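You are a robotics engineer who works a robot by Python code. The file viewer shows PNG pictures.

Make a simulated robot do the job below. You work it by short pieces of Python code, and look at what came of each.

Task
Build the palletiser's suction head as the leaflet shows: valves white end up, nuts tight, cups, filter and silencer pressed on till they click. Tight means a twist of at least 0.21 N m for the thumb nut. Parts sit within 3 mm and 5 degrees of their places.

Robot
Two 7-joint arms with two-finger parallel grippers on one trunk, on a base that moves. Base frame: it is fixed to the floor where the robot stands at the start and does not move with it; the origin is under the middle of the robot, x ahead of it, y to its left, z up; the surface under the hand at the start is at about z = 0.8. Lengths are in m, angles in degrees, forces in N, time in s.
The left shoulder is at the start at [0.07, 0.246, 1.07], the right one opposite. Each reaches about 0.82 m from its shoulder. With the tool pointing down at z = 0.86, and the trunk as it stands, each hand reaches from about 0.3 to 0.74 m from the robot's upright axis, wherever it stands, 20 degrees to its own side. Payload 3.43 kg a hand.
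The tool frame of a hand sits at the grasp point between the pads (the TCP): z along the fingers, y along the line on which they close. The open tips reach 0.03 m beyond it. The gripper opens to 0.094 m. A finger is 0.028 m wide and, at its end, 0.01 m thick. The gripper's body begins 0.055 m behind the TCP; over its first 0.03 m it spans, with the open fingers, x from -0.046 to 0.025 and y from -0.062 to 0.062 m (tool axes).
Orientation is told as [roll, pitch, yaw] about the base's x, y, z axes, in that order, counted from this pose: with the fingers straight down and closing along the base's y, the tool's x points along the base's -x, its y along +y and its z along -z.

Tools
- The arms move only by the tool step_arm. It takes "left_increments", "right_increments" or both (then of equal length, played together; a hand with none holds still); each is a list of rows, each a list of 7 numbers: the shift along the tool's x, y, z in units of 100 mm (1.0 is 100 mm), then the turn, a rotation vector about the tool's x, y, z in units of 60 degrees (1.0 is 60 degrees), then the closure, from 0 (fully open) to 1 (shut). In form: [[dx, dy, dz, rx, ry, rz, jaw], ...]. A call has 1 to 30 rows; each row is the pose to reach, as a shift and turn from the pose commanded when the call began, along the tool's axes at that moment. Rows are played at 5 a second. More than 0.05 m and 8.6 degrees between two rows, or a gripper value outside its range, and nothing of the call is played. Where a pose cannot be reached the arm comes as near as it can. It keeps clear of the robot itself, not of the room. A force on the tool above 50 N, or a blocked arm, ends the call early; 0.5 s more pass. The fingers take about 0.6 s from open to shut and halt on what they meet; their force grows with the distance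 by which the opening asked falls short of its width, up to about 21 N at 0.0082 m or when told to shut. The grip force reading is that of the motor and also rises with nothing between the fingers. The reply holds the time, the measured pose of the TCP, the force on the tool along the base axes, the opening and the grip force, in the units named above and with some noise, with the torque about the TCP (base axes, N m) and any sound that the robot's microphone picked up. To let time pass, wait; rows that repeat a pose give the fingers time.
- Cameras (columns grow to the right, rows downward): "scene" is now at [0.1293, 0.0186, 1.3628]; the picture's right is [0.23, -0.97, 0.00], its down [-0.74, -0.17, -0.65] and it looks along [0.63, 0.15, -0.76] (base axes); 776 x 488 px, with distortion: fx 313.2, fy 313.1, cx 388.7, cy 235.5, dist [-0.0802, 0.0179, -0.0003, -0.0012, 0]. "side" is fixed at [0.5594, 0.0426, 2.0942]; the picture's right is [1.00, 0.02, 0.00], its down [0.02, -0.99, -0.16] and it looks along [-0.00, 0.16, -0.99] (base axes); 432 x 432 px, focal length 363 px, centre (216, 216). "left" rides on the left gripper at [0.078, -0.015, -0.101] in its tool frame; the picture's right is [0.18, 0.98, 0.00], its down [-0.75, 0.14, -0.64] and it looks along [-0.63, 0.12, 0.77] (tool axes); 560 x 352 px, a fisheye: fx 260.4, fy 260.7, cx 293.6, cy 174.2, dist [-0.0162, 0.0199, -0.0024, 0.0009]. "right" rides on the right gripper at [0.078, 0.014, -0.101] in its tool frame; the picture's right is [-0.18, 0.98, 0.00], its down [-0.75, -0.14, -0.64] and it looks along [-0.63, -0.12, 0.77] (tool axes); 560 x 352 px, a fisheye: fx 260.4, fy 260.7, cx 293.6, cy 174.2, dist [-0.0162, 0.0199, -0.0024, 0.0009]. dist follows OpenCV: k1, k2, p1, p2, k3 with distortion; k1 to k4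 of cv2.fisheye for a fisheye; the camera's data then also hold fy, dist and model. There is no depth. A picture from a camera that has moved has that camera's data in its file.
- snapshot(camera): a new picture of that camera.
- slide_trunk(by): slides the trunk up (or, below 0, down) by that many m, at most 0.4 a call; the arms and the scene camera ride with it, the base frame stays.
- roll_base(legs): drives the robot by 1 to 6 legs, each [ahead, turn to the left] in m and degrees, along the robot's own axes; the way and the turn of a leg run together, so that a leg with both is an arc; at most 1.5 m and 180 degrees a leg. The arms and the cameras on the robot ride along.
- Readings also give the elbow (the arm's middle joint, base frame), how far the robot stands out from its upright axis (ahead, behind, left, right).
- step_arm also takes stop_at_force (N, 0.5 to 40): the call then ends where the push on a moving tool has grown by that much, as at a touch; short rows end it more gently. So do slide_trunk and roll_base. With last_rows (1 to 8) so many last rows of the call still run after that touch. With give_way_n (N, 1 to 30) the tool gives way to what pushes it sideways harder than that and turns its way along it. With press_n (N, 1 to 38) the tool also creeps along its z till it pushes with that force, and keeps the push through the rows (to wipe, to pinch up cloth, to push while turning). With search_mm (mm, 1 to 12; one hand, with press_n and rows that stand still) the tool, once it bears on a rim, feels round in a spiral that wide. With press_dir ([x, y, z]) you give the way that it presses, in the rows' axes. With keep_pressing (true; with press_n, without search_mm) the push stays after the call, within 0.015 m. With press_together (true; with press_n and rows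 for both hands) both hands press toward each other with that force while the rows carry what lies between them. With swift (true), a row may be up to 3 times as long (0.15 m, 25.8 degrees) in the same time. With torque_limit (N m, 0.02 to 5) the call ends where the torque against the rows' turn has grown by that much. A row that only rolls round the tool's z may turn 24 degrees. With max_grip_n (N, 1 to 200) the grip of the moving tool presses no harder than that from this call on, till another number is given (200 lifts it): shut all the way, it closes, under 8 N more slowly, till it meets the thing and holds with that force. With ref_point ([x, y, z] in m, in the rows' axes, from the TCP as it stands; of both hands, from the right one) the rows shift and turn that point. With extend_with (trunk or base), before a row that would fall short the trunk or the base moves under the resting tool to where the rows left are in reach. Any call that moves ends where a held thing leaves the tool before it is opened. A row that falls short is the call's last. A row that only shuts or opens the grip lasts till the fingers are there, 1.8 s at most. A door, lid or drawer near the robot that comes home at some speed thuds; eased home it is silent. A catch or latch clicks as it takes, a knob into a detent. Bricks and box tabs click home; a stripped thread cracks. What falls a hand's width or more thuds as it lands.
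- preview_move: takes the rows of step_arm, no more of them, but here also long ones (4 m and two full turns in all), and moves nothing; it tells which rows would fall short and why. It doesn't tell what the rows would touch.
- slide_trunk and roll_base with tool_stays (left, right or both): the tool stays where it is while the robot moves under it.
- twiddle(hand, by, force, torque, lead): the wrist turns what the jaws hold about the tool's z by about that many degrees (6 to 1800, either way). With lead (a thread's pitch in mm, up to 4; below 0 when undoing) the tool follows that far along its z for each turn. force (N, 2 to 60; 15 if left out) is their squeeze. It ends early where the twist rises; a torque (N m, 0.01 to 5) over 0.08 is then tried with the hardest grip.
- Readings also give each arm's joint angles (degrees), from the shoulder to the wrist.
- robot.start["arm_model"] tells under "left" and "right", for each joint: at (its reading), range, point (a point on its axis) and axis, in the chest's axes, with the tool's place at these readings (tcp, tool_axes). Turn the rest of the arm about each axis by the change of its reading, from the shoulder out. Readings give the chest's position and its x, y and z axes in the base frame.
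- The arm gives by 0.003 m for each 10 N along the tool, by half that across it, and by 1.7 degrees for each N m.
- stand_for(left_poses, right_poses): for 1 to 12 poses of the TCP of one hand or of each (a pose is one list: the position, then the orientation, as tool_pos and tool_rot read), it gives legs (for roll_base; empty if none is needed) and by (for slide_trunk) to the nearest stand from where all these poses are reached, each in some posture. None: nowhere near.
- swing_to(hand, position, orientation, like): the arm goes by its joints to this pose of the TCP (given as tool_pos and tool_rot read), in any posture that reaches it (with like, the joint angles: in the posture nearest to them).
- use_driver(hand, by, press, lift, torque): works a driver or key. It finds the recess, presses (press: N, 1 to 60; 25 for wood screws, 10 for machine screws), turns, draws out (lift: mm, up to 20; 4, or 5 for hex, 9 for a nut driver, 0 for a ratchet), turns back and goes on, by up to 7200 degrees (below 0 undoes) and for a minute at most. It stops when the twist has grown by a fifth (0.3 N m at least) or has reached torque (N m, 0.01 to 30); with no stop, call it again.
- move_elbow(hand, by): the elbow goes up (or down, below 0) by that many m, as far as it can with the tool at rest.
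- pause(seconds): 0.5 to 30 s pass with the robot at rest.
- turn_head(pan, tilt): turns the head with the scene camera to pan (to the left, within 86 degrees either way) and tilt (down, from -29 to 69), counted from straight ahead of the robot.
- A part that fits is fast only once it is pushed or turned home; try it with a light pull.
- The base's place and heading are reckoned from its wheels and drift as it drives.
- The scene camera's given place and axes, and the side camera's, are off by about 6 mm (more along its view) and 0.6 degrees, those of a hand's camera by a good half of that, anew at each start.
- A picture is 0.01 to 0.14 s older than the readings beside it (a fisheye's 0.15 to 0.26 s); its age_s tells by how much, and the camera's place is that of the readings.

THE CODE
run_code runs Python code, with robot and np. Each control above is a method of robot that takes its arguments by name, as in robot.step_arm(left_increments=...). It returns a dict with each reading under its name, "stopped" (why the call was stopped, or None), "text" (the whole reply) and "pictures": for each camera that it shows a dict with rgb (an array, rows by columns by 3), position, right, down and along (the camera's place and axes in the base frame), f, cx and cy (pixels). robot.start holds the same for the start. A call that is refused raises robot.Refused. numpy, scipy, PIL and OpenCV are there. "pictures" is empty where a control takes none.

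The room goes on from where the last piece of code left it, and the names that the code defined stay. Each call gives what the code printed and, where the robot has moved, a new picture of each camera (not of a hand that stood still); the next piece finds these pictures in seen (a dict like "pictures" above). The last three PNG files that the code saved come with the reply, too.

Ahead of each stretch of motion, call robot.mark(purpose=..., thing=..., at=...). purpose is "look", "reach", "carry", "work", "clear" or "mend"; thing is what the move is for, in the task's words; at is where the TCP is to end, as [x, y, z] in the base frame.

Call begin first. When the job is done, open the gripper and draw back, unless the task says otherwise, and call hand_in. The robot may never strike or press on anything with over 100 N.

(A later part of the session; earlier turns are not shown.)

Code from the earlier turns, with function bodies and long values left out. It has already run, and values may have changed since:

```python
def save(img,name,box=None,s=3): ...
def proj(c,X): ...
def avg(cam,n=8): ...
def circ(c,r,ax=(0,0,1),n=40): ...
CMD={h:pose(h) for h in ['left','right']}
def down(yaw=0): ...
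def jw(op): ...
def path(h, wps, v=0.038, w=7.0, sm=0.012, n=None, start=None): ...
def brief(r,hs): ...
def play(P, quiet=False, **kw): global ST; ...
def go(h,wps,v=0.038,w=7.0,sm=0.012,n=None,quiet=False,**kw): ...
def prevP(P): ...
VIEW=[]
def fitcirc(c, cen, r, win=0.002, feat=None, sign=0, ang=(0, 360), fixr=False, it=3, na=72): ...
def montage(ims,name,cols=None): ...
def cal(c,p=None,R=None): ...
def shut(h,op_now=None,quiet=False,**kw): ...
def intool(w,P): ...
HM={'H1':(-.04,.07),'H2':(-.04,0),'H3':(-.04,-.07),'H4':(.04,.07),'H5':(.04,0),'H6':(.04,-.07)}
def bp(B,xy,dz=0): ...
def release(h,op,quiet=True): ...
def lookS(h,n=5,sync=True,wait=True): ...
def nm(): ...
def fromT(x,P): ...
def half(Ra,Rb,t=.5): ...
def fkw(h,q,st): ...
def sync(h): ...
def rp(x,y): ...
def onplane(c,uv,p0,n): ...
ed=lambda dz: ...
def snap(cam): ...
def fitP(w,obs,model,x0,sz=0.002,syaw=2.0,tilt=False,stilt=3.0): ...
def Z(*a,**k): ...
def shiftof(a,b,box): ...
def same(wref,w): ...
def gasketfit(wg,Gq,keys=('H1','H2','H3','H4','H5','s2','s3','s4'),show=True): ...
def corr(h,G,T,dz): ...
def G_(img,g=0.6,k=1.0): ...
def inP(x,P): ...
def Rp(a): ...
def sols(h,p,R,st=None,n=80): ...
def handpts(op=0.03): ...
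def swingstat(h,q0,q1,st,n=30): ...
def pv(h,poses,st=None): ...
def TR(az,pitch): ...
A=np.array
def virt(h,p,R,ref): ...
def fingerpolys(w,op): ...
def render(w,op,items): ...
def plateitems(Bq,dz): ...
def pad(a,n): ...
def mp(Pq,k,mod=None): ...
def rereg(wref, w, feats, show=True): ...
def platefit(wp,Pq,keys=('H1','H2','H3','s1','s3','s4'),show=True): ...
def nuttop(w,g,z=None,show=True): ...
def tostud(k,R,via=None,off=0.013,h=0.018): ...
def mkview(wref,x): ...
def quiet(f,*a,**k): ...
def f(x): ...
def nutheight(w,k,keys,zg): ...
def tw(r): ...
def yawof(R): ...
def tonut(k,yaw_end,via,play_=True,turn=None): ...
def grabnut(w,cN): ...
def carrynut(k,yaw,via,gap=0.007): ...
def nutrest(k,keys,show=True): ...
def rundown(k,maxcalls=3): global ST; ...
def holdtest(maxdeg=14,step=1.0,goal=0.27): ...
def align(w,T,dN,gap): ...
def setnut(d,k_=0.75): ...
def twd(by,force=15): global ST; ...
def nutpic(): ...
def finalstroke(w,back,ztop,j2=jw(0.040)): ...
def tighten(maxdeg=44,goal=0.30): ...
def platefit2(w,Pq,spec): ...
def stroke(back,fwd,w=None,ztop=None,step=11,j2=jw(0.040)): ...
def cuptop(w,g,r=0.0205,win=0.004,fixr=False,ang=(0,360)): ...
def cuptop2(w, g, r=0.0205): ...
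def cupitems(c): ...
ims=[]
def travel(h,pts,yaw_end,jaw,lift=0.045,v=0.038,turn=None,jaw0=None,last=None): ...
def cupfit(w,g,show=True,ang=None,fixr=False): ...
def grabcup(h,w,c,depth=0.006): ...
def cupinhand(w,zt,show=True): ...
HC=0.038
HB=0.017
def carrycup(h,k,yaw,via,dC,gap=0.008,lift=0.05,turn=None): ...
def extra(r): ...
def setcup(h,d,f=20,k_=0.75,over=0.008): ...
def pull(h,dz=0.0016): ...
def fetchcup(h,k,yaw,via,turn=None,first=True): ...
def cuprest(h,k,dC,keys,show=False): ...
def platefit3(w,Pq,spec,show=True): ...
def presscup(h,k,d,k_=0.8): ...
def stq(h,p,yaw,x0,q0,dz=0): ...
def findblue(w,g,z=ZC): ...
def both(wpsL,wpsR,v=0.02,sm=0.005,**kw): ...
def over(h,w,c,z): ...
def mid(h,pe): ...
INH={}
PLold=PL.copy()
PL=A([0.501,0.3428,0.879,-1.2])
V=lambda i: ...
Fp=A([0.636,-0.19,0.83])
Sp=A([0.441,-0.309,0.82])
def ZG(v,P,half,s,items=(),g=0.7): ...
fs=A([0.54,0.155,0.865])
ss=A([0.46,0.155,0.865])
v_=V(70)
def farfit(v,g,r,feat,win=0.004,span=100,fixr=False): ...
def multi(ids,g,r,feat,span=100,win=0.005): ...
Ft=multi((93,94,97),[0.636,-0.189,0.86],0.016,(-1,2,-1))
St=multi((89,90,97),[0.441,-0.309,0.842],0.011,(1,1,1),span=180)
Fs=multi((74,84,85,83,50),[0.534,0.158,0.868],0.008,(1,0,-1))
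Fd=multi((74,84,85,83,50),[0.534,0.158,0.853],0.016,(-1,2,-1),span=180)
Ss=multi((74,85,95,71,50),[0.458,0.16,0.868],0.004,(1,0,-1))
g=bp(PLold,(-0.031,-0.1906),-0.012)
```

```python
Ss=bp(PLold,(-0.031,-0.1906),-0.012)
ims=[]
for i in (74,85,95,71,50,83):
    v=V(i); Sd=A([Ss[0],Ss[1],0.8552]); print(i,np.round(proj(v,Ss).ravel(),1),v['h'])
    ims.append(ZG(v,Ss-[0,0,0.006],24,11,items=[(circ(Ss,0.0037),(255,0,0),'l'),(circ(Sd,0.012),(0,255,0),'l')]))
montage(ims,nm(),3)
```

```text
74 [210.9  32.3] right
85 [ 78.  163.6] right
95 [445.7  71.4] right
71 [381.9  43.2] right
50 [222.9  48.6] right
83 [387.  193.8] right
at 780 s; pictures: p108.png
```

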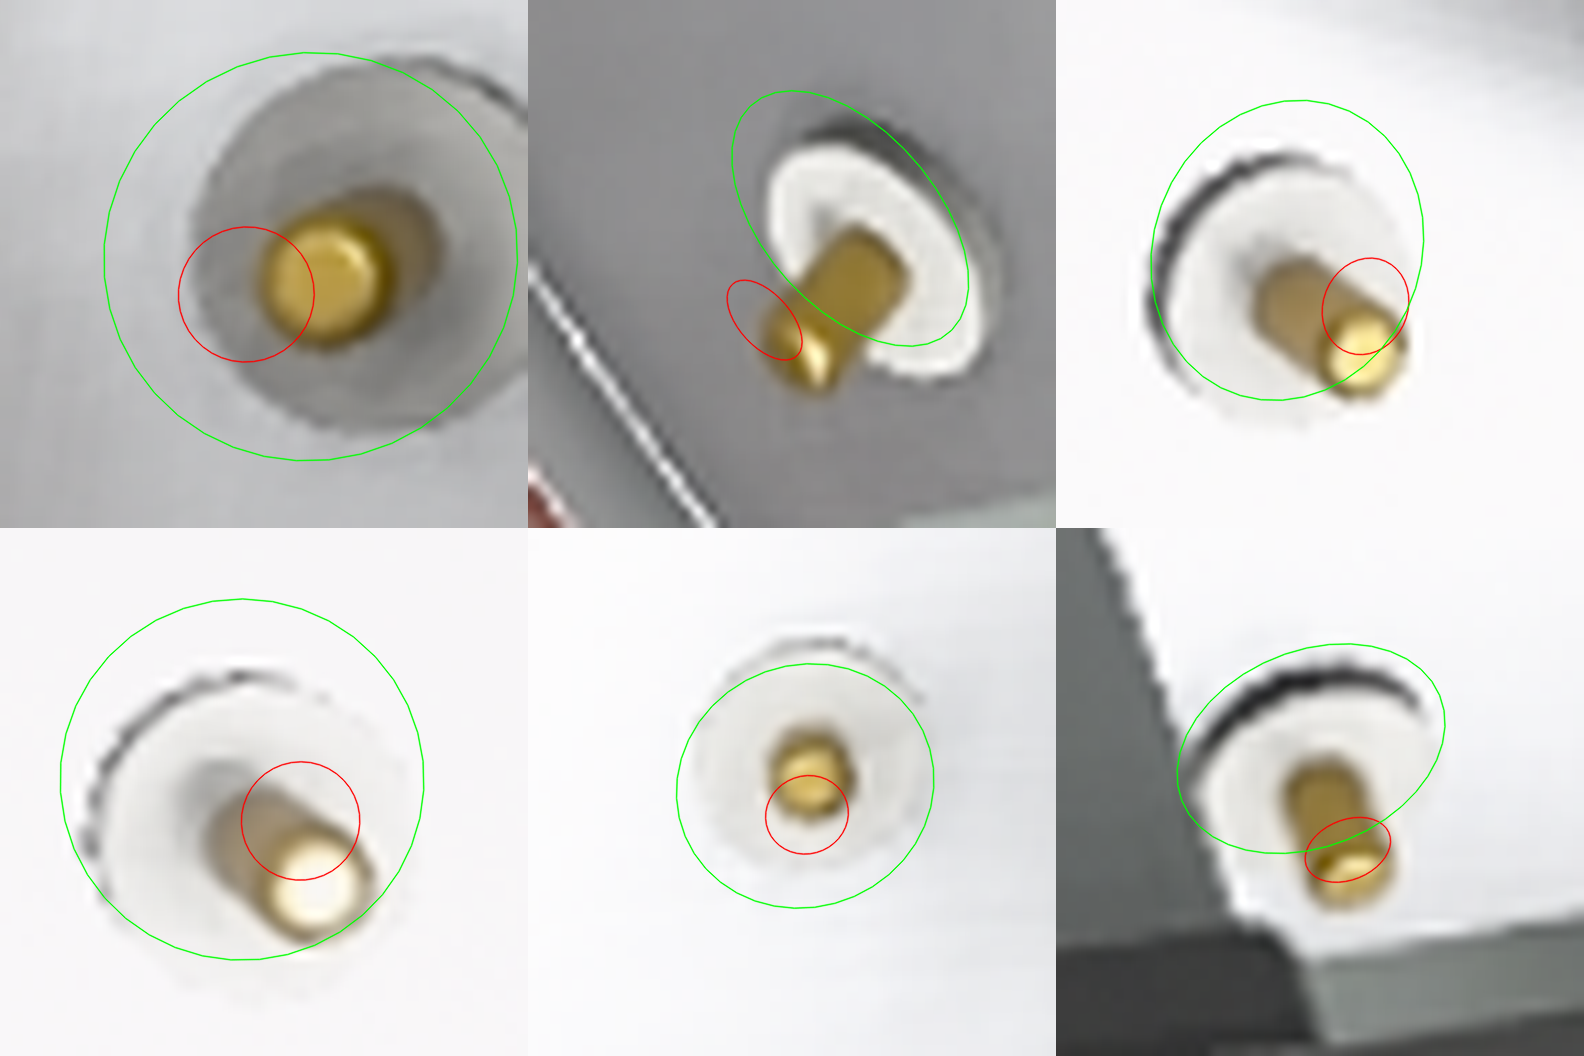

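```python
SPF=(0.031,-0.1906); SPS=(-0.0352,-0.1906)
Ft_=Ft+(PL-PLold)[:3]*[1,1,0]; St_=St+(PL-PLold)[:3]*[1,1,0]
T=bp(PL,HM['H1'],HB)
robot.mark(purpose='carry',thing='cup',at=[float(T[0]),float(T[1]),0.93])
r=release('right',0.051)
jf=jw(0.048)
ppR=travel('right',[(0.60,0.05,0.985),(Ft_[0]+0.062,Ft_[1],0.96)],178,jf,jaw0=jw(0.051))
ppL=travel('left',[(0.72,0.48,0.965),(T[0]+0.067,T[1]+0.01,0.985)],178,1.0,lift=0.05,v=0.03)
n=max(len(ppL),len(ppR)); print(len(ppL),len(ppR))
t_=prevP({'left':pad(ppL,n),'right':pad(ppR,n)})['text']; assert 'every row' in t_
r=play({'left':pad(ppL,n),'right':pad(ppR,n)})
r=robot.roll_base(legs=[[-0.065,0]])
ST=r; sync('left'); sync('right'); brief(r,['left','right']); print(r['robot x, y, heading'],extra(r))
wL=lookS('left',n=6); wR=lookS('right',n=6,wait=False)
save(G_(wL['rgb'],0.7),nm(),None,2)
```

```text
14 16
every row is in reach
left pos [0.5286 0.4223 0.9842] rot [-0.3, -0.1, 177.9] F [0.7, 0.7, -0.4] T [-0.03, 0.0, 0.0] open 0.0403 20.4 q [89.5, 49.6, 80.8, 133.0, 52.1, 100.7, 50.9]
right pos [ 0.6959 -0.1942  0.9587] rot [-0.1, 0.2, 178.3] F [-0.6, -0.5, 0.0] T [0.01, 0.01, 0.03] open 0.0481 0.1 q [69.0, 72.4, 104.5, 81.6, 53.7, 100.4, -20.9]
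  t 786.4 chest [0.1826, 0.3024, 1.2231] stopped: None | left joints allow a turn about the tool's z of: [230.0, -170.0] / right joints allow a turn about the tool's z of: [200.0, -150.0]
left pos [0.4679 0.4224 0.984 ] rot [-0.3, -0.2, 177.9] F [-0.5, 0.2, -0.7] T [0.0, 0.01, -0.02] open 0.0403 20.8 q [89.5, 49.7, 80.8, 133.0, 52.2, 100.7, 50.8]
right pos [ 0.6313 -0.1926  0.9587] rot [-0.1, 0.1, 178.3] F [0.4, -0.2, -0.2] T [0.02, 0.02, 0.02] open 0.0481 0.2 q [69.0, 72.4, 104.5, 81.6, 53.7, 100.4, -20.9]
  t 788.1 chest [0.1217, 0.3008, 1.2245] stopped: None | 
[0.1157, 0.3006, -0.4] {}
view 113 left cam-tcp [0.4659 0.4235 0.9854] [ -0.38  -0.   177.87] cmd [0.4679 0.4224 0.984 ] meas [0.4649 0.4231 0.9836]
view 114 right cam-tcp [ 0.6309 -0.1935  0.9585] [ -0.05   0.16 178.23] cmd [ 0.6313 -0.1926  0.9587] meas [ 0.6306 -0.1927  0.9593]
at 789 s; pictures: scene, right, left, side, p109.png
```

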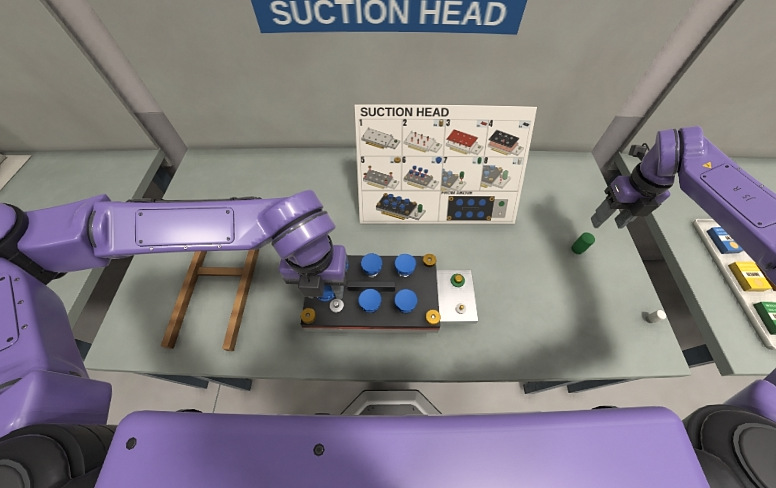

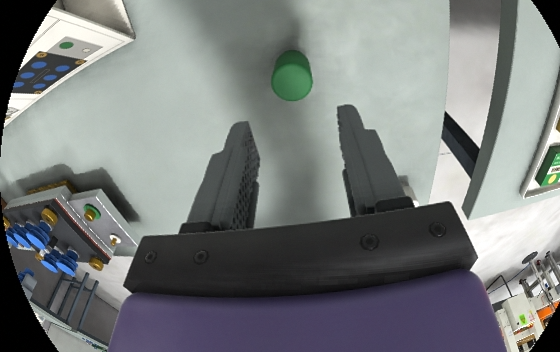

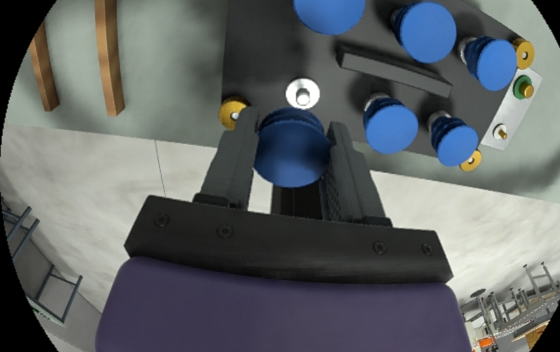

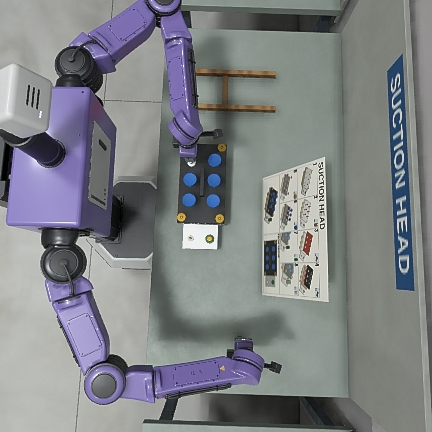

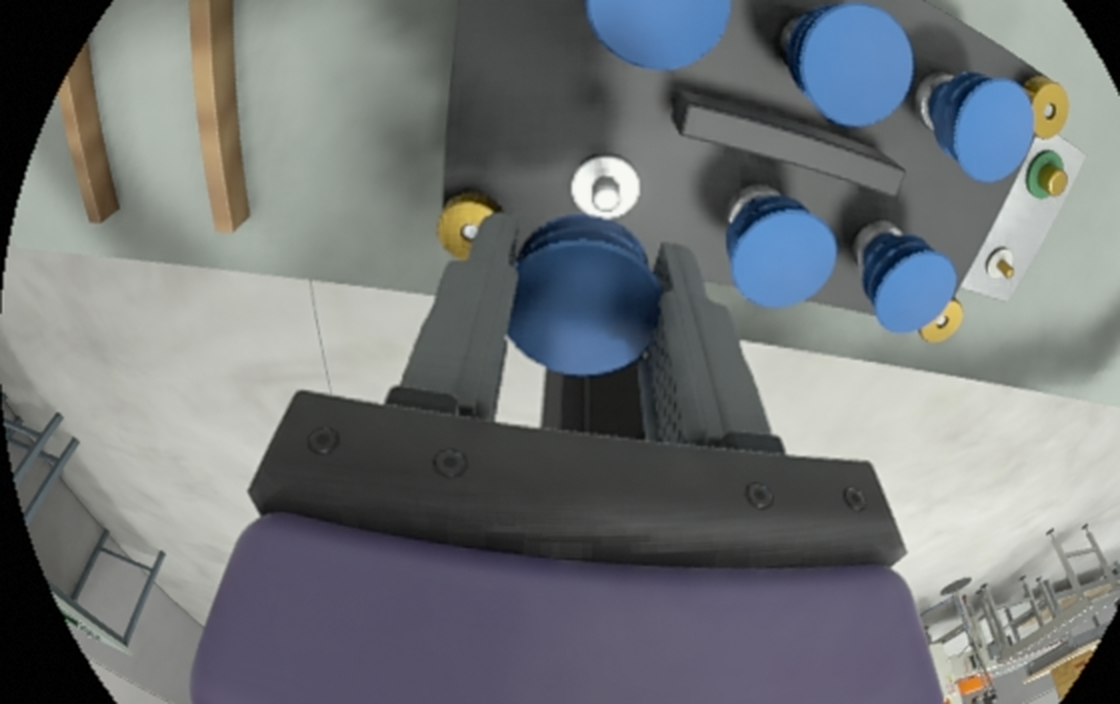

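```python
PL=platefit3(wL,PL,{'H1':(0,360),'K2':None,'K3':None,'K5':None,'K6':None},show=False)
dCL=A([INH['left'][0]-0.001,0,INH['left'][2]])
T=bp(PL,HM['H1'],HB); R=down(178)
ph=CMD['left'][0]+(T+A([0,0,0.008+HC])-R@dCL-wL['tcp'])
r=go('left',[(ph+[0,0,0.015],R,1.0),(ph,R,1.0)],v=0.014,sm=0.005)
w=lookS('left',n=8)
Pf=platefit3(w,PL,{'H1':(-80,80),'K2':None,'K3':None,'K5':None,'K6':None})
c,_=cupinhand(w,dCL[2],show=False); dm=intool(w,c)
dd=A([dm[0]-0.001,dm[1]*0.5,dCL[2]])
d=bp(Pf,HM['H1'],HB)+[0,0,HC]-(w['tcp']+w['R']@dd); print('rest',np.round(d,4))
```

```text
H1 [0.     0.0002 0.    ] 0.014 8e-05
K2 [-0.0001 -0.      0.    ] 0.0213 0.00017
K3 [0.0003 0.0002 0.    ] 0.0213 0.00016
K5 [ 0.     -0.0002  0.    ] 0.0213 9e-05
K6 [0.0001 0.0001 0.    ] 0.0213 0.00016
[ 0.5031  0.3434  0.879  -1.2537  0.     -0.    ] [ 0.17  0.    0.04 -0.16  0.04  0.28 -0.28 -0.15  0.09  0.1 ]
left pos [0.4639 0.4148 0.9478] rot [0.0, -0.2, 177.9] F [0.4, -0.5, -0.5] T [0.03, 0.01, -0.03] open 0.0403 21.2 q [85.4, 47.2, 78.0, 130.8, 48.4, 96.5, 53.8]
  t 790.0 chest [0.1191, 0.3013, 1.2233] stopped: None | left joints allow a turn about the tool's z of: [240.0, -180.0]
view 115 left cam-tcp [0.464  0.415  0.9492] [  0.01  -0.22 178.  ] cmd [0.4654 0.4143 0.9489] meas [0.4639 0.4147 0.9477]
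H1 [-0.0002  0.0002  0.    ] 0.0141 0.0001
K2 [0.0002 0.     0.    ] 0.0213 0.00015
K3 [0.0001 0.0002 0.    ] 0.0213 0.00014
K5 [-0.     -0.0001  0.    ] 0.0213 0.00016
K6 [-0.      0.0002  0.    ] 0.0213 0.00018
[ 0.5013  0.3439  0.8793 -1.1309  0.     -0.    ] [ 0.24 -0.22 -0.09  0.21  0.1   0.12 -0.24 -0.11  0.06  0.04]
cup [0.4639 0.4146 0.9416] 0.0211 9e-05 tool [-0.      0.0002  0.0069]
rest [-0.0002 -0.0001 -0.0073]
at 791 s; pictures: scene, left, side, p110.png
```

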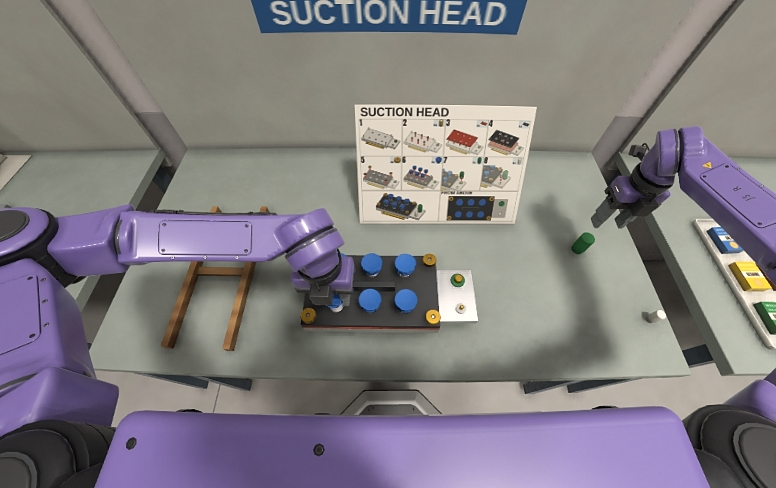

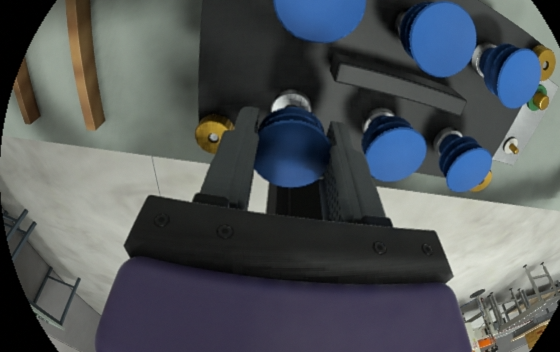

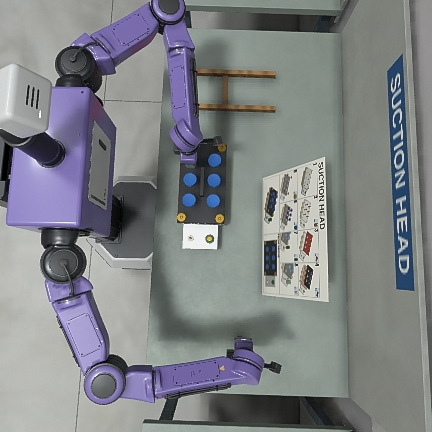

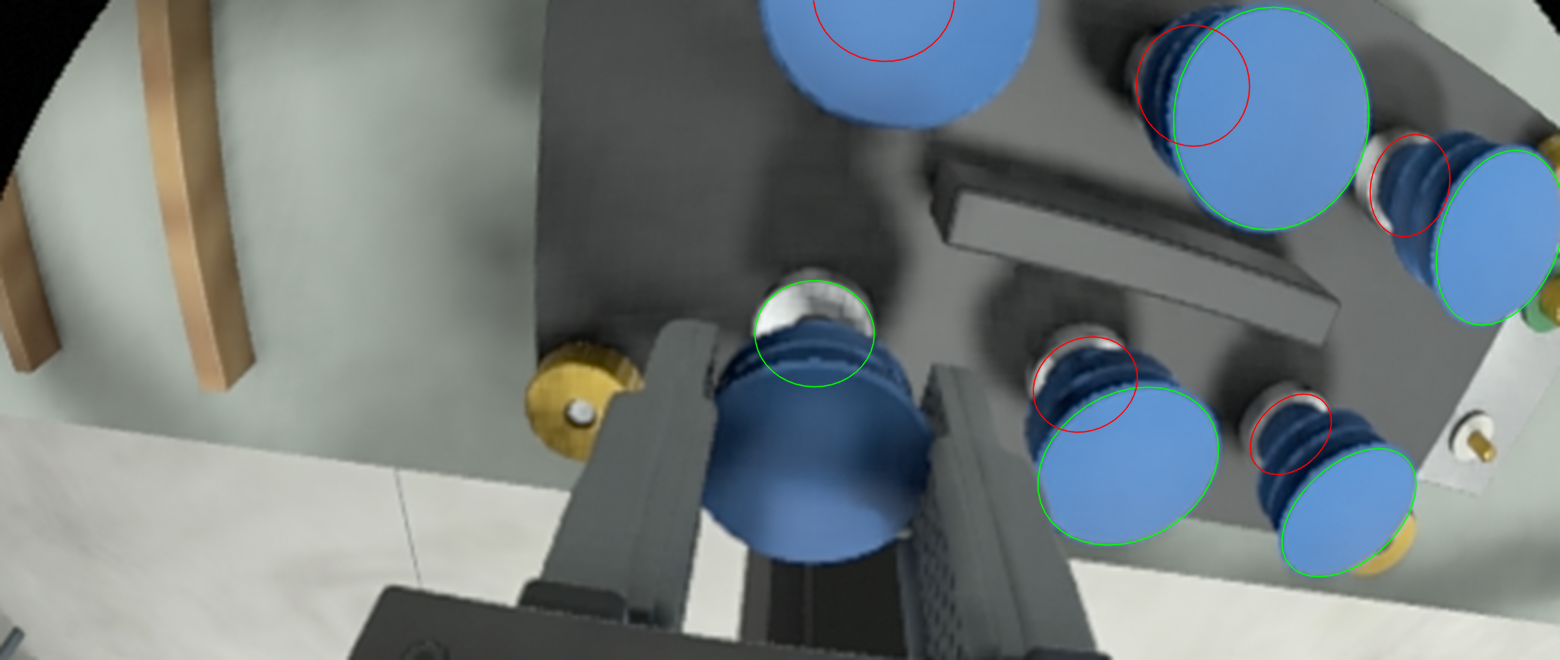

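```python
ok=presscup('left','H1',d); print(ok)
wR=lookS('right',n=6,wait=False)
ZF=0.8585
cF,rF,eF=farfit(wR,A([Ft_[0],Ft_[1],ZF]),0.0161,(-1,2,-1),win=0.006); print(cF,rF,eF,intool(wR,cF))
```

```text
left pos [0.4635 0.4153 0.9293] rot [0.1, -0.2, 177.9] F [-2.8, 0.2, -0.2] T [-0.05, 0.02, 0.01] open 0.0403 20.2 q [83.5, 46.6, 76.3, 129.6, 46.5, 94.3, 54.8]
  t 794.4 chest [0.1187, 0.3021, 1.2232] stopped: stopped in row 15 (left hand): the force on the tool changed by as much as was asked; the commanded pose now lies on the row's line, as far along as the tool got | left joints allow a turn about the tool's z of: [240.0, -180.0] / heard: snap / stopped in row 15 (left hand): the force on the tool changed by as much as was asked; the commanded pose now lies on the row's line, as far along as the tool got
depth on barb 11.1 mm [-2.8, 0.2, -0.2] {'heard': 'snap'}
pull: F [-2.45, 0.91, -3.36] [-3.0, 1.2, -5.5] rose 0.0 mm {}
True
view 116 right cam-tcp [ 0.6292 -0.1928  0.9594] [ -0.09   0.24 178.18] cmd [ 0.6307 -0.1931  0.9589] meas [ 0.6291 -0.1929  0.9586]
[ 0.6353 -0.191   0.8585] 0.016495559722793755 6.917346180458528e-05 [ 0.0057 -0.0019  0.1005]
at 795 s; pictures: scene, left, side
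```

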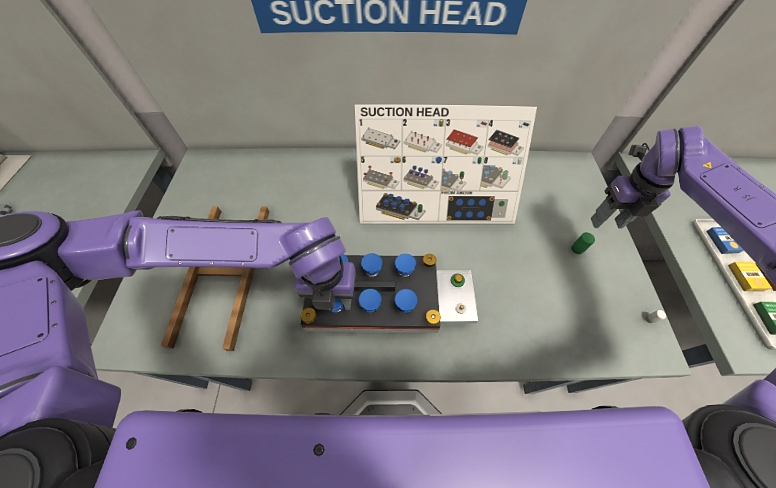

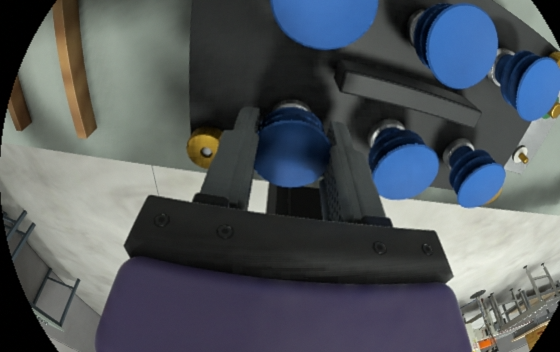

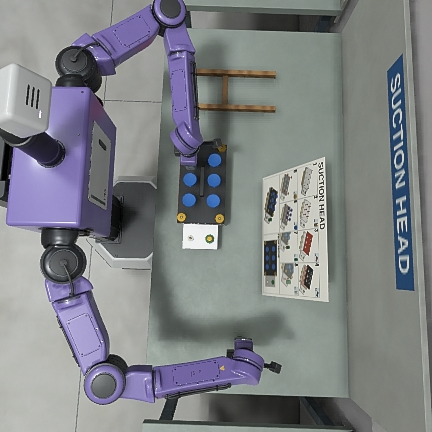

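```python
robot.mark(purpose='clear',thing='cup',at=[0.45,0.64,1.04])
r=release('left',0.051)
ppL=travel('left',[(0.455,0.55,1.02),(0.45,0.64,1.04)],-160,jw(0.07),jaw0=jw(0.051),v=0.03)
RF=down(178)
ppR=path('right',[(over('right',wR,cF,0.915),RF,jf)],n=6)
n=len(ppL)
robot.mark(purpose='reach',thing='filter',at=[float(cF[0]),float(cF[1]),0.861])
r=play({'left':ppL,'right':pad(ppR,n)})
wR=lookS('right',n=6,wait=False)
cF,rF,eF=farfit(wR,cF,0.0161,(-1,2,-1),win=0.004); print(cF,rF,eF,intool(wR,cF))
pe=over('right',wR,cF,ZF+0.0025); assert np.linalg.norm((pe-CMD['right'][0])[:2])<0.005
r=go('right',[(mid('right',pe),RF,jf),(pe,RF,jf)],v=0.016,sm=0.004)
r=shut('right')
w=lookS('right',n=6,wait=False)
ztF=(w['tcp'][2]+ST['right_tool_pos'][2])/2-ZF
c,r_,e=farfit(w,w['tcp']+w['R']@A([0,0,ztF]),0.0161,(-1,2,-1),span=60,fixr=True); dF=intool(w,c); print('in hand',dF,e)
def cylitems(w,d,r,r2,H,h2):
    f=lambda z,rr: circ(w['tcp']+w['R']@(d+[0,0,z]),rr)
    return [(f(0,r),(255,0,0),'l'),(f(H-h2,r),(255,255,0),'l'),(f(H,r2),(255,0,255),'l')]
save(ZG(w,c-[0,0,0.025],70,7,items=cylitems(w,dF,0.0161,0.014,0.059,0.012)),nm(),None,1)
```

```text
left pos [0.4505 0.6402 1.0409] rot [0.0, 0.1, -160.0] F [-0.1, 0.1, 0.2] T [0.0, -0.01, 0.03] open 0.0692 0.0 q [102.3, 98.4, 79.7, 139.3, 53.0, 113.2, 24.2]
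right pos [ 0.6367 -0.1922  0.9138] rot [-0.1, 0.2, 178.3] F [-0.4, -1.1, -0.4] T [-0.03, 0.01, 0.0] open 0.0481 0.0 q [65.4, 69.3, 103.1, 77.5, 55.8, 93.5, -18.7]
  t 798.9 chest [0.1197, 0.3012, 1.223] stopped: None | left joints allow a turn about the tool's z of: [200.0, -150.0] / right joints allow a turn about the tool's z of: [200.0, -150.0]
view 117 right cam-tcp [ 0.6358 -0.1921  0.9146] [ -0.05   0.3  178.16] cmd [ 0.6353 -0.191   0.915 ] meas [ 0.6367 -0.1922  0.9138]
[ 0.6369 -0.1917  0.8585] 0.016306365268159272 4.001969719376289e-05 [ 0.0004 -0.0004  0.0557]
right pos [ 0.637  -0.1915  0.863 ] rot [-0.1, -0.4, 177.8] F [0.2, -0.7, -0.8] T [-0.02, -0.02, 0.02] open 0.0481 0.0 q [61.2, 65.1, 101.6, 71.7, 58.1, 86.4, -16.9]
  t 800.4 chest [0.1195, 0.3014, 1.223] stopped: None | right joints allow a turn about the tool's z of: [190.0, -150.0]
right pos [ 0.6371 -0.1916  0.8627] rot [0.0, -0.4, 177.8] F [-0.1, -0.2, -0.7] T [-0.02, 0.02, 0.01] open 0.0328 21.0 q [61.2, 65.1, 101.6, 71.6, 58.1, 86.4, -16.9]
  t 801.5 chest [0.1195, 0.3014, 1.223] stopped: None | right joints allow a turn about the tool's z of: [190.0, -150.0]
view 118 right cam-tcp [ 0.6372 -0.1912  0.8626] [  0.02  -0.28 177.67] cmd [ 0.6369 -0.1917  0.861 ] meas [ 0.6371 -0.1916  0.8627]
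in hand [-0.0018 -0.      0.0042] 7.792236607158696e-05
at 802 s; pictures: scene, right, left, side, p111.png
```

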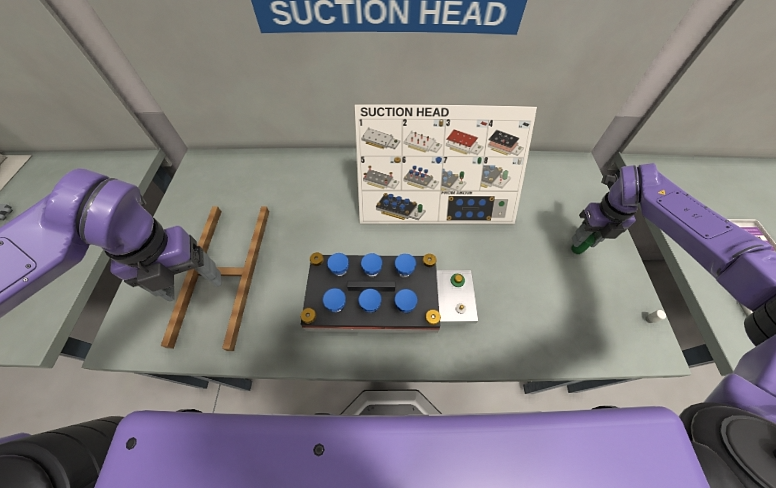

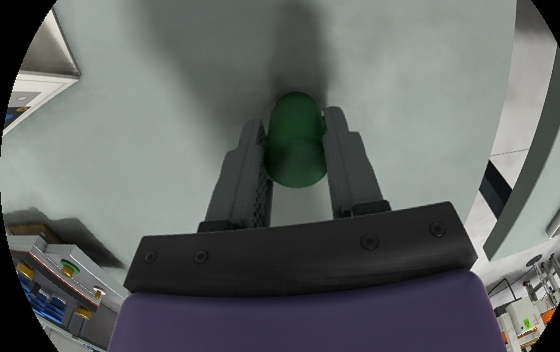

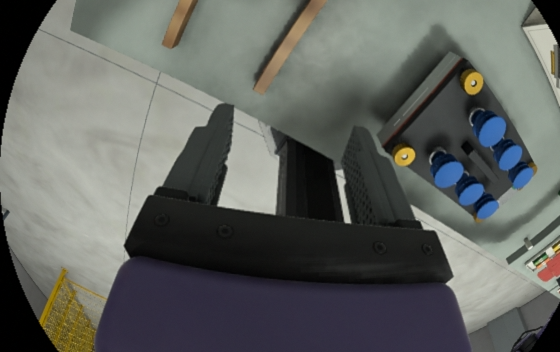

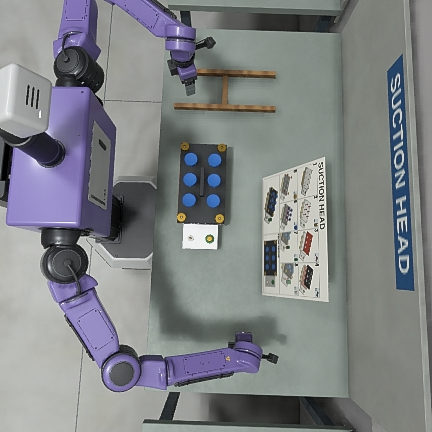

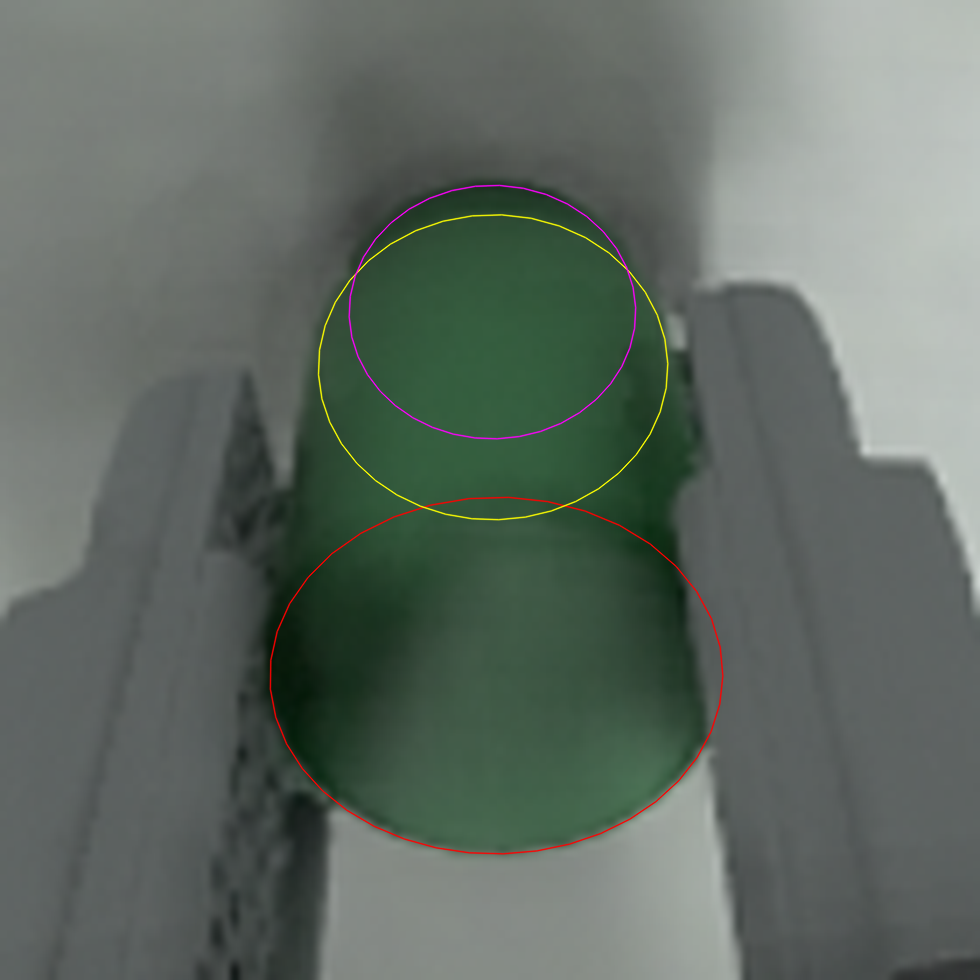

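```python
PL=A([0.502,0.3436,0.879,-1.2])
HF=0.059
dFx=dF+[-0.0007,0,0]
T=bp(PL,SPF,-0.012)
ph=T+[0,0,0.010+HF]-RF@dFx
robot.mark(purpose='carry',thing='filter',at=[float(T[0]),float(T[1]),0.918])
pp=travel('right',[(0.60,-0.08,0.95),ph+[0.005,-0.03,0.02]],178,1.0,lift=0.04,last=ph)
r=play({'right':pp})
w=lookS('right',n=8)
save(G_(w['rgb'],0.7),nm(),None,2)
```

```text
right pos [0.5316 0.1518 0.9382] rot [0.2, 0.1, 178.2] F [0.1, -0.6, -0.6] T [0.01, -0.01, 0.04] open 0.0328 20.0 q [65.3, 49.7, 99.7, 119.3, 36.4, 109.0, 34.7]
  t 804.7 chest [0.1194, 0.3013, 1.2228] stopped: None | right joints allow a turn about the tool's z of: [190.0, -220.0]
view 119 right cam-tcp [0.5318 0.151  0.939 ] [  0.26   0.27 178.19] cmd [0.5315 0.1523 0.9402] meas [0.5318 0.1519 0.9381]
at 805 s; pictures: scene, right, side, p112.png
```

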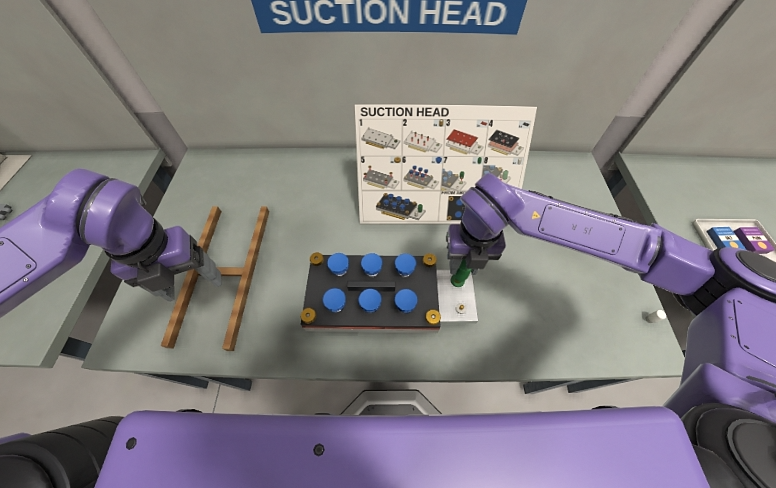

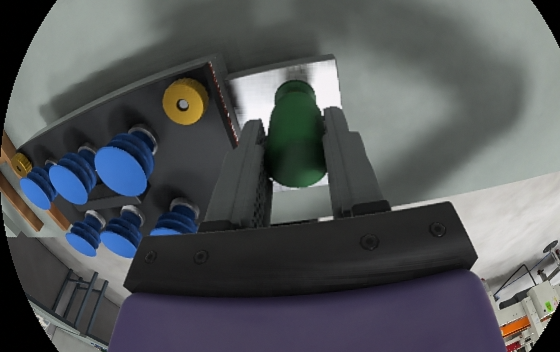

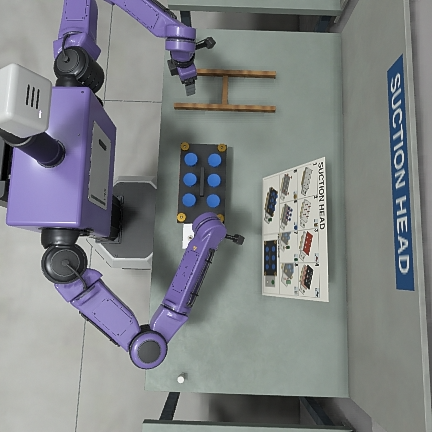

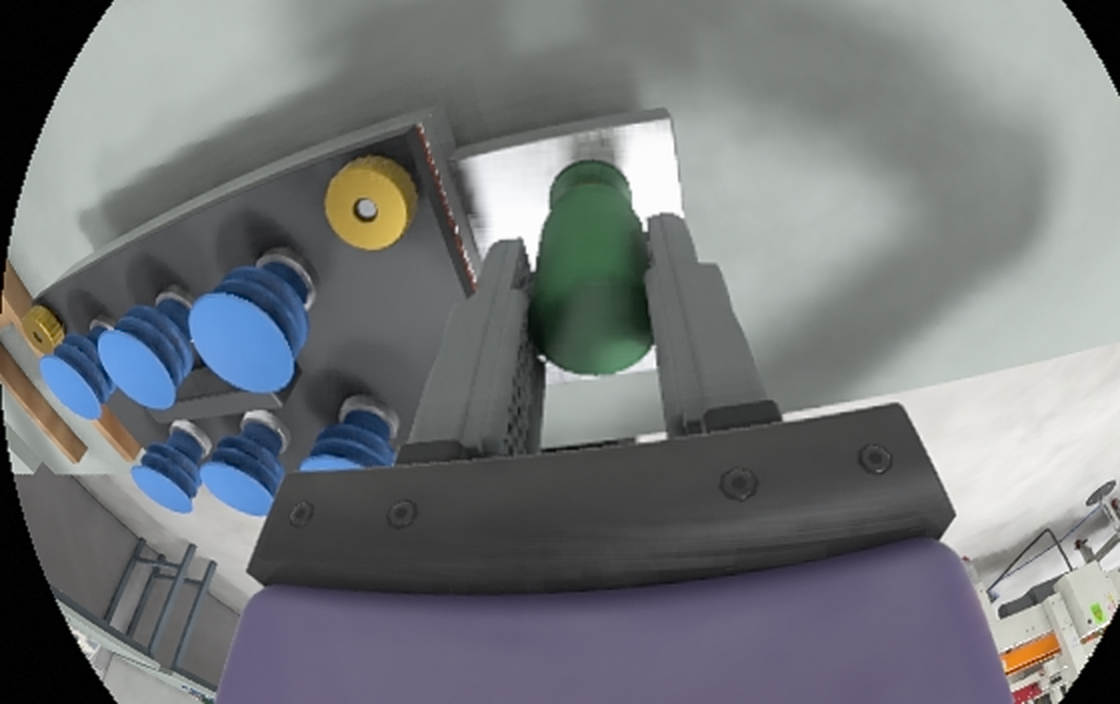

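```python
v109=V(109)
P109=quiet(platefit3,v109,A([0.5,0.3432,0.8799,-1.12]),{'n4':(0,360),'H1':(0,360),'K4':None,'H6':(-80,80)},show=False)
c1,r1,e1=farfit(v109,bp(P109,SPF,-0.0126),0.0084,(1,0,-1),win=0.003); c2,r2,e2=farfit(v109,bp(P109,SPF,-0.0239),0.0159,(-1,2,-1),span=180,win=0.003)
print(np.round(inP(P109,c1),4),r1,np.round(inP(P109,c2),4),r2)
c3,r3,e3=farfit(v109,bp(P109,SPS,-0.0126),0.0038,(1,0,-1),win=0.002,fixr=True); print(np.round(inP(P109,c3),4),e3)
Pf=platefit3(w,PL,{'n4':(0,360),'K6':(60,230),'K5':(60,230)},show=False)
c,r_,e=farfit(w,w['tcp']+w['R']@A([0,0,ztF]),0.0161,(-1,2,-1),span=50,fixr=True); print('in hand',intool(w,c),e)
T=bp(Pf,SPF,-0.012)
d=T+[0,0,HF]-(w['tcp']+w['R']@dFx); print('rest',np.round(d,4))
save(ZG(w,T,45,11,items=cylitems(w,dF,0.0161,0.014,0.059,0.012)+[(circ(bp(Pf,SPF,-0.0239),0.0159),(0,255,255),'l'),(circ(bp(Pf,SPF,-0.0269),0.0159),(0,0,255),'l')]),nm(),None,1)
```

```text
[ 0.0323 -0.19   -0.0126] 0.00795117088050059 [ 0.0322 -0.1899 -0.0239] 0.015927681897716813
[-0.0327 -0.1893 -0.0126] 0.0002579305011713012
n4 [ 0.     -0.0001  0.    ] 0.004 8e-05
K6 [ 0.0003 -0.      0.    ] 0.0213 0.00018
K5 [ 0.0004 -0.0006  0.    ] 0.0213 0.00014
[ 0.5014  0.342   0.8807 -1.1701 -0.      0.    ] [-0.08 -0.03  0.18  0.01 -0.11  0.02]
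in hand [-0.0014  0.0004  0.0042] 7.892476774363187e-05
rest [-0.0008 -0.0007 -0.0066]
at 805 s; pictures: p113.png
```

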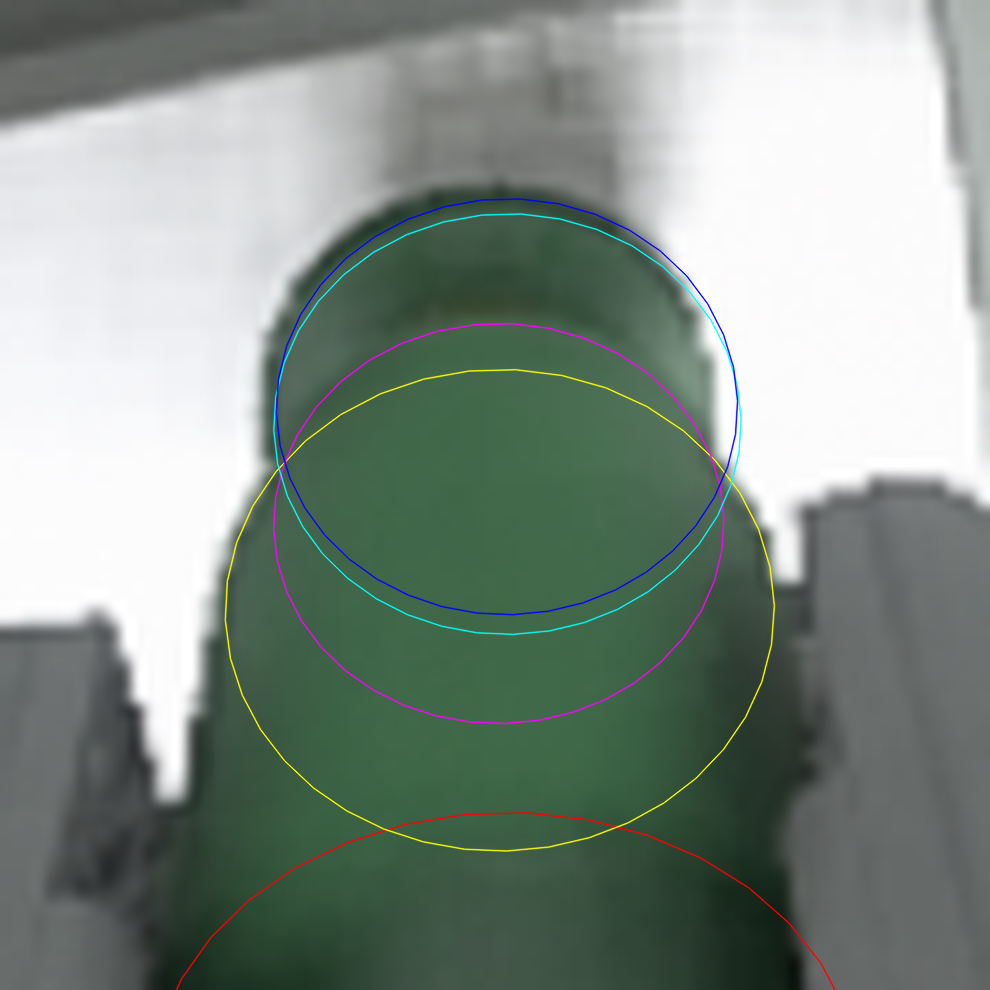

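```python
SPF=(0.0322,-0.190)
robot.mark(purpose='work',thing='filter',at=[float(T[0]),float(T[1]),0.918])
r=setcup('right',A([0.0,0.0004,-0.0075]),f=20,k_=1.0,over=0.009)
if r.get('heard')=='snap': r=pull('right',0.0023)
w=lookS('right',n=6,sync=False,wait=False)
c,r_,e=farfit(w,w['tcp']+w['R']@A([0,0,ztF]),0.0161,(-1,2,-1),span=50,fixr=True); print('in hand',intool(w,c),e,c)
```

```text
right pos [0.5327 0.1523 0.9187] rot [0.2, 0.2, 178.2] F [2.4, -5.9, 16.8] T [-0.14, 0.14, 0.01] open 0.0328 20.8 q [63.4, 49.0, 98.5, 117.7, 35.2, 106.4, 35.6]
  t 808.6 chest [0.1182, 0.3013, 1.2236] stopped: None | right joints allow a turn about the tool's z of: [190.0, -230.0] / heard: snap
depth on barb 11.9 mm [2.4, -5.9, 16.8] {'heard': 'snap'}
pull: F [1.18, -4.61, 13.35] [2.0, -5.7, 12.3] rose 0.0 mm {}
view 120 right cam-tcp [0.531  0.152  0.9175] [  0.24   0.2  178.23] cmd [0.5318 0.1518 0.9128] meas [0.5327 0.1523 0.9187]
in hand [-0.0016  0.0004  0.0042] 8.981609675779703e-05 [0.5303 0.1517 0.9139]
at 809 s; pictures: scene, right, side
```

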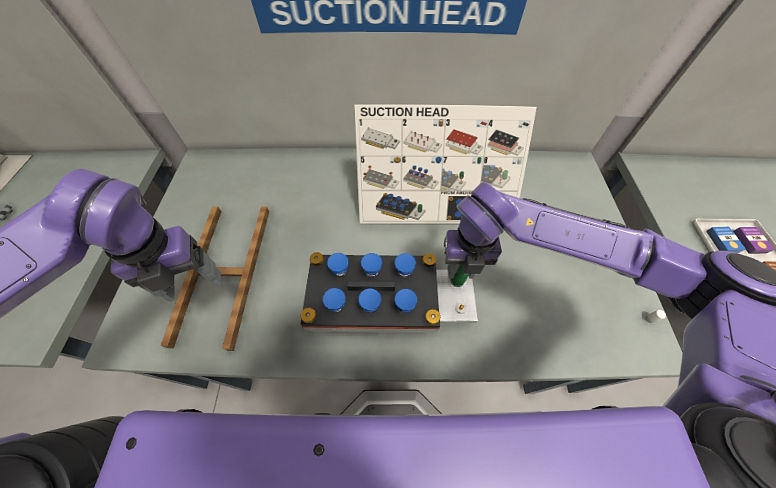

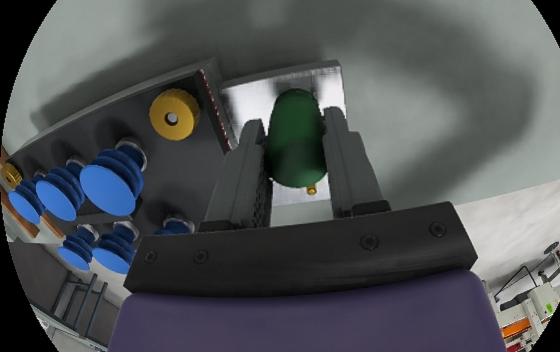

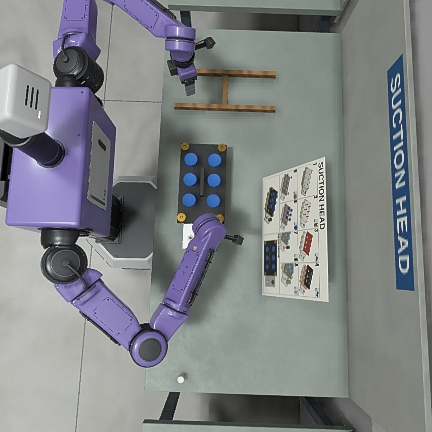

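```python
import inspect
robot.mark(purpose='work',thing='filter',at=[0.5327,0.1523,0.9205])
r=pull('right',0.0075)
print(r['right_tool_pos'],r['right_ft_force'])
```

```text
pull: F [1.59, -3.25, -2.24] [2.8, -0.4, -5.4] rose 0.0 mm {}
[0.5327, 0.1523, 0.9187] [2.8, -0.4, -5.4]
at 810 s; pictures: scene, side
```

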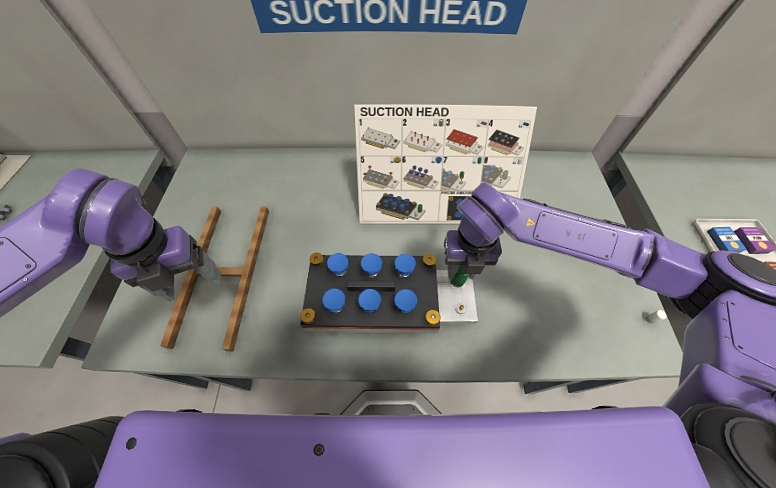

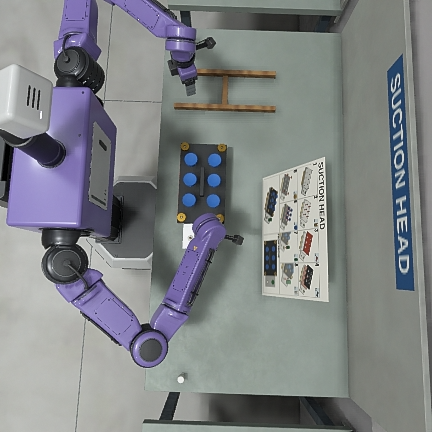

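```python
p,R=CMD['right']; CMD['right']=(A([p[0],p[1],0.9190]),R)
robot.mark(purpose='clear',thing='filter',at=[0.532,0.152,0.965])
```

```text
at 810 s; pictures: none, as the robot has not moved
```

```python
CMD['right']=(p,R)
rows=travel('right',[(0.50,0.0,0.965),(0.445,-0.28,0.93),(0.4405,-0.3105,0.897)],178,jw(0.038),lift=0.045,jaw0=jw(0.042))
print(len(rows))
_=prevP({'right':rows[:30]})
```

```text
16
every row is in reach
at 810 s; pictures: scene, side
```

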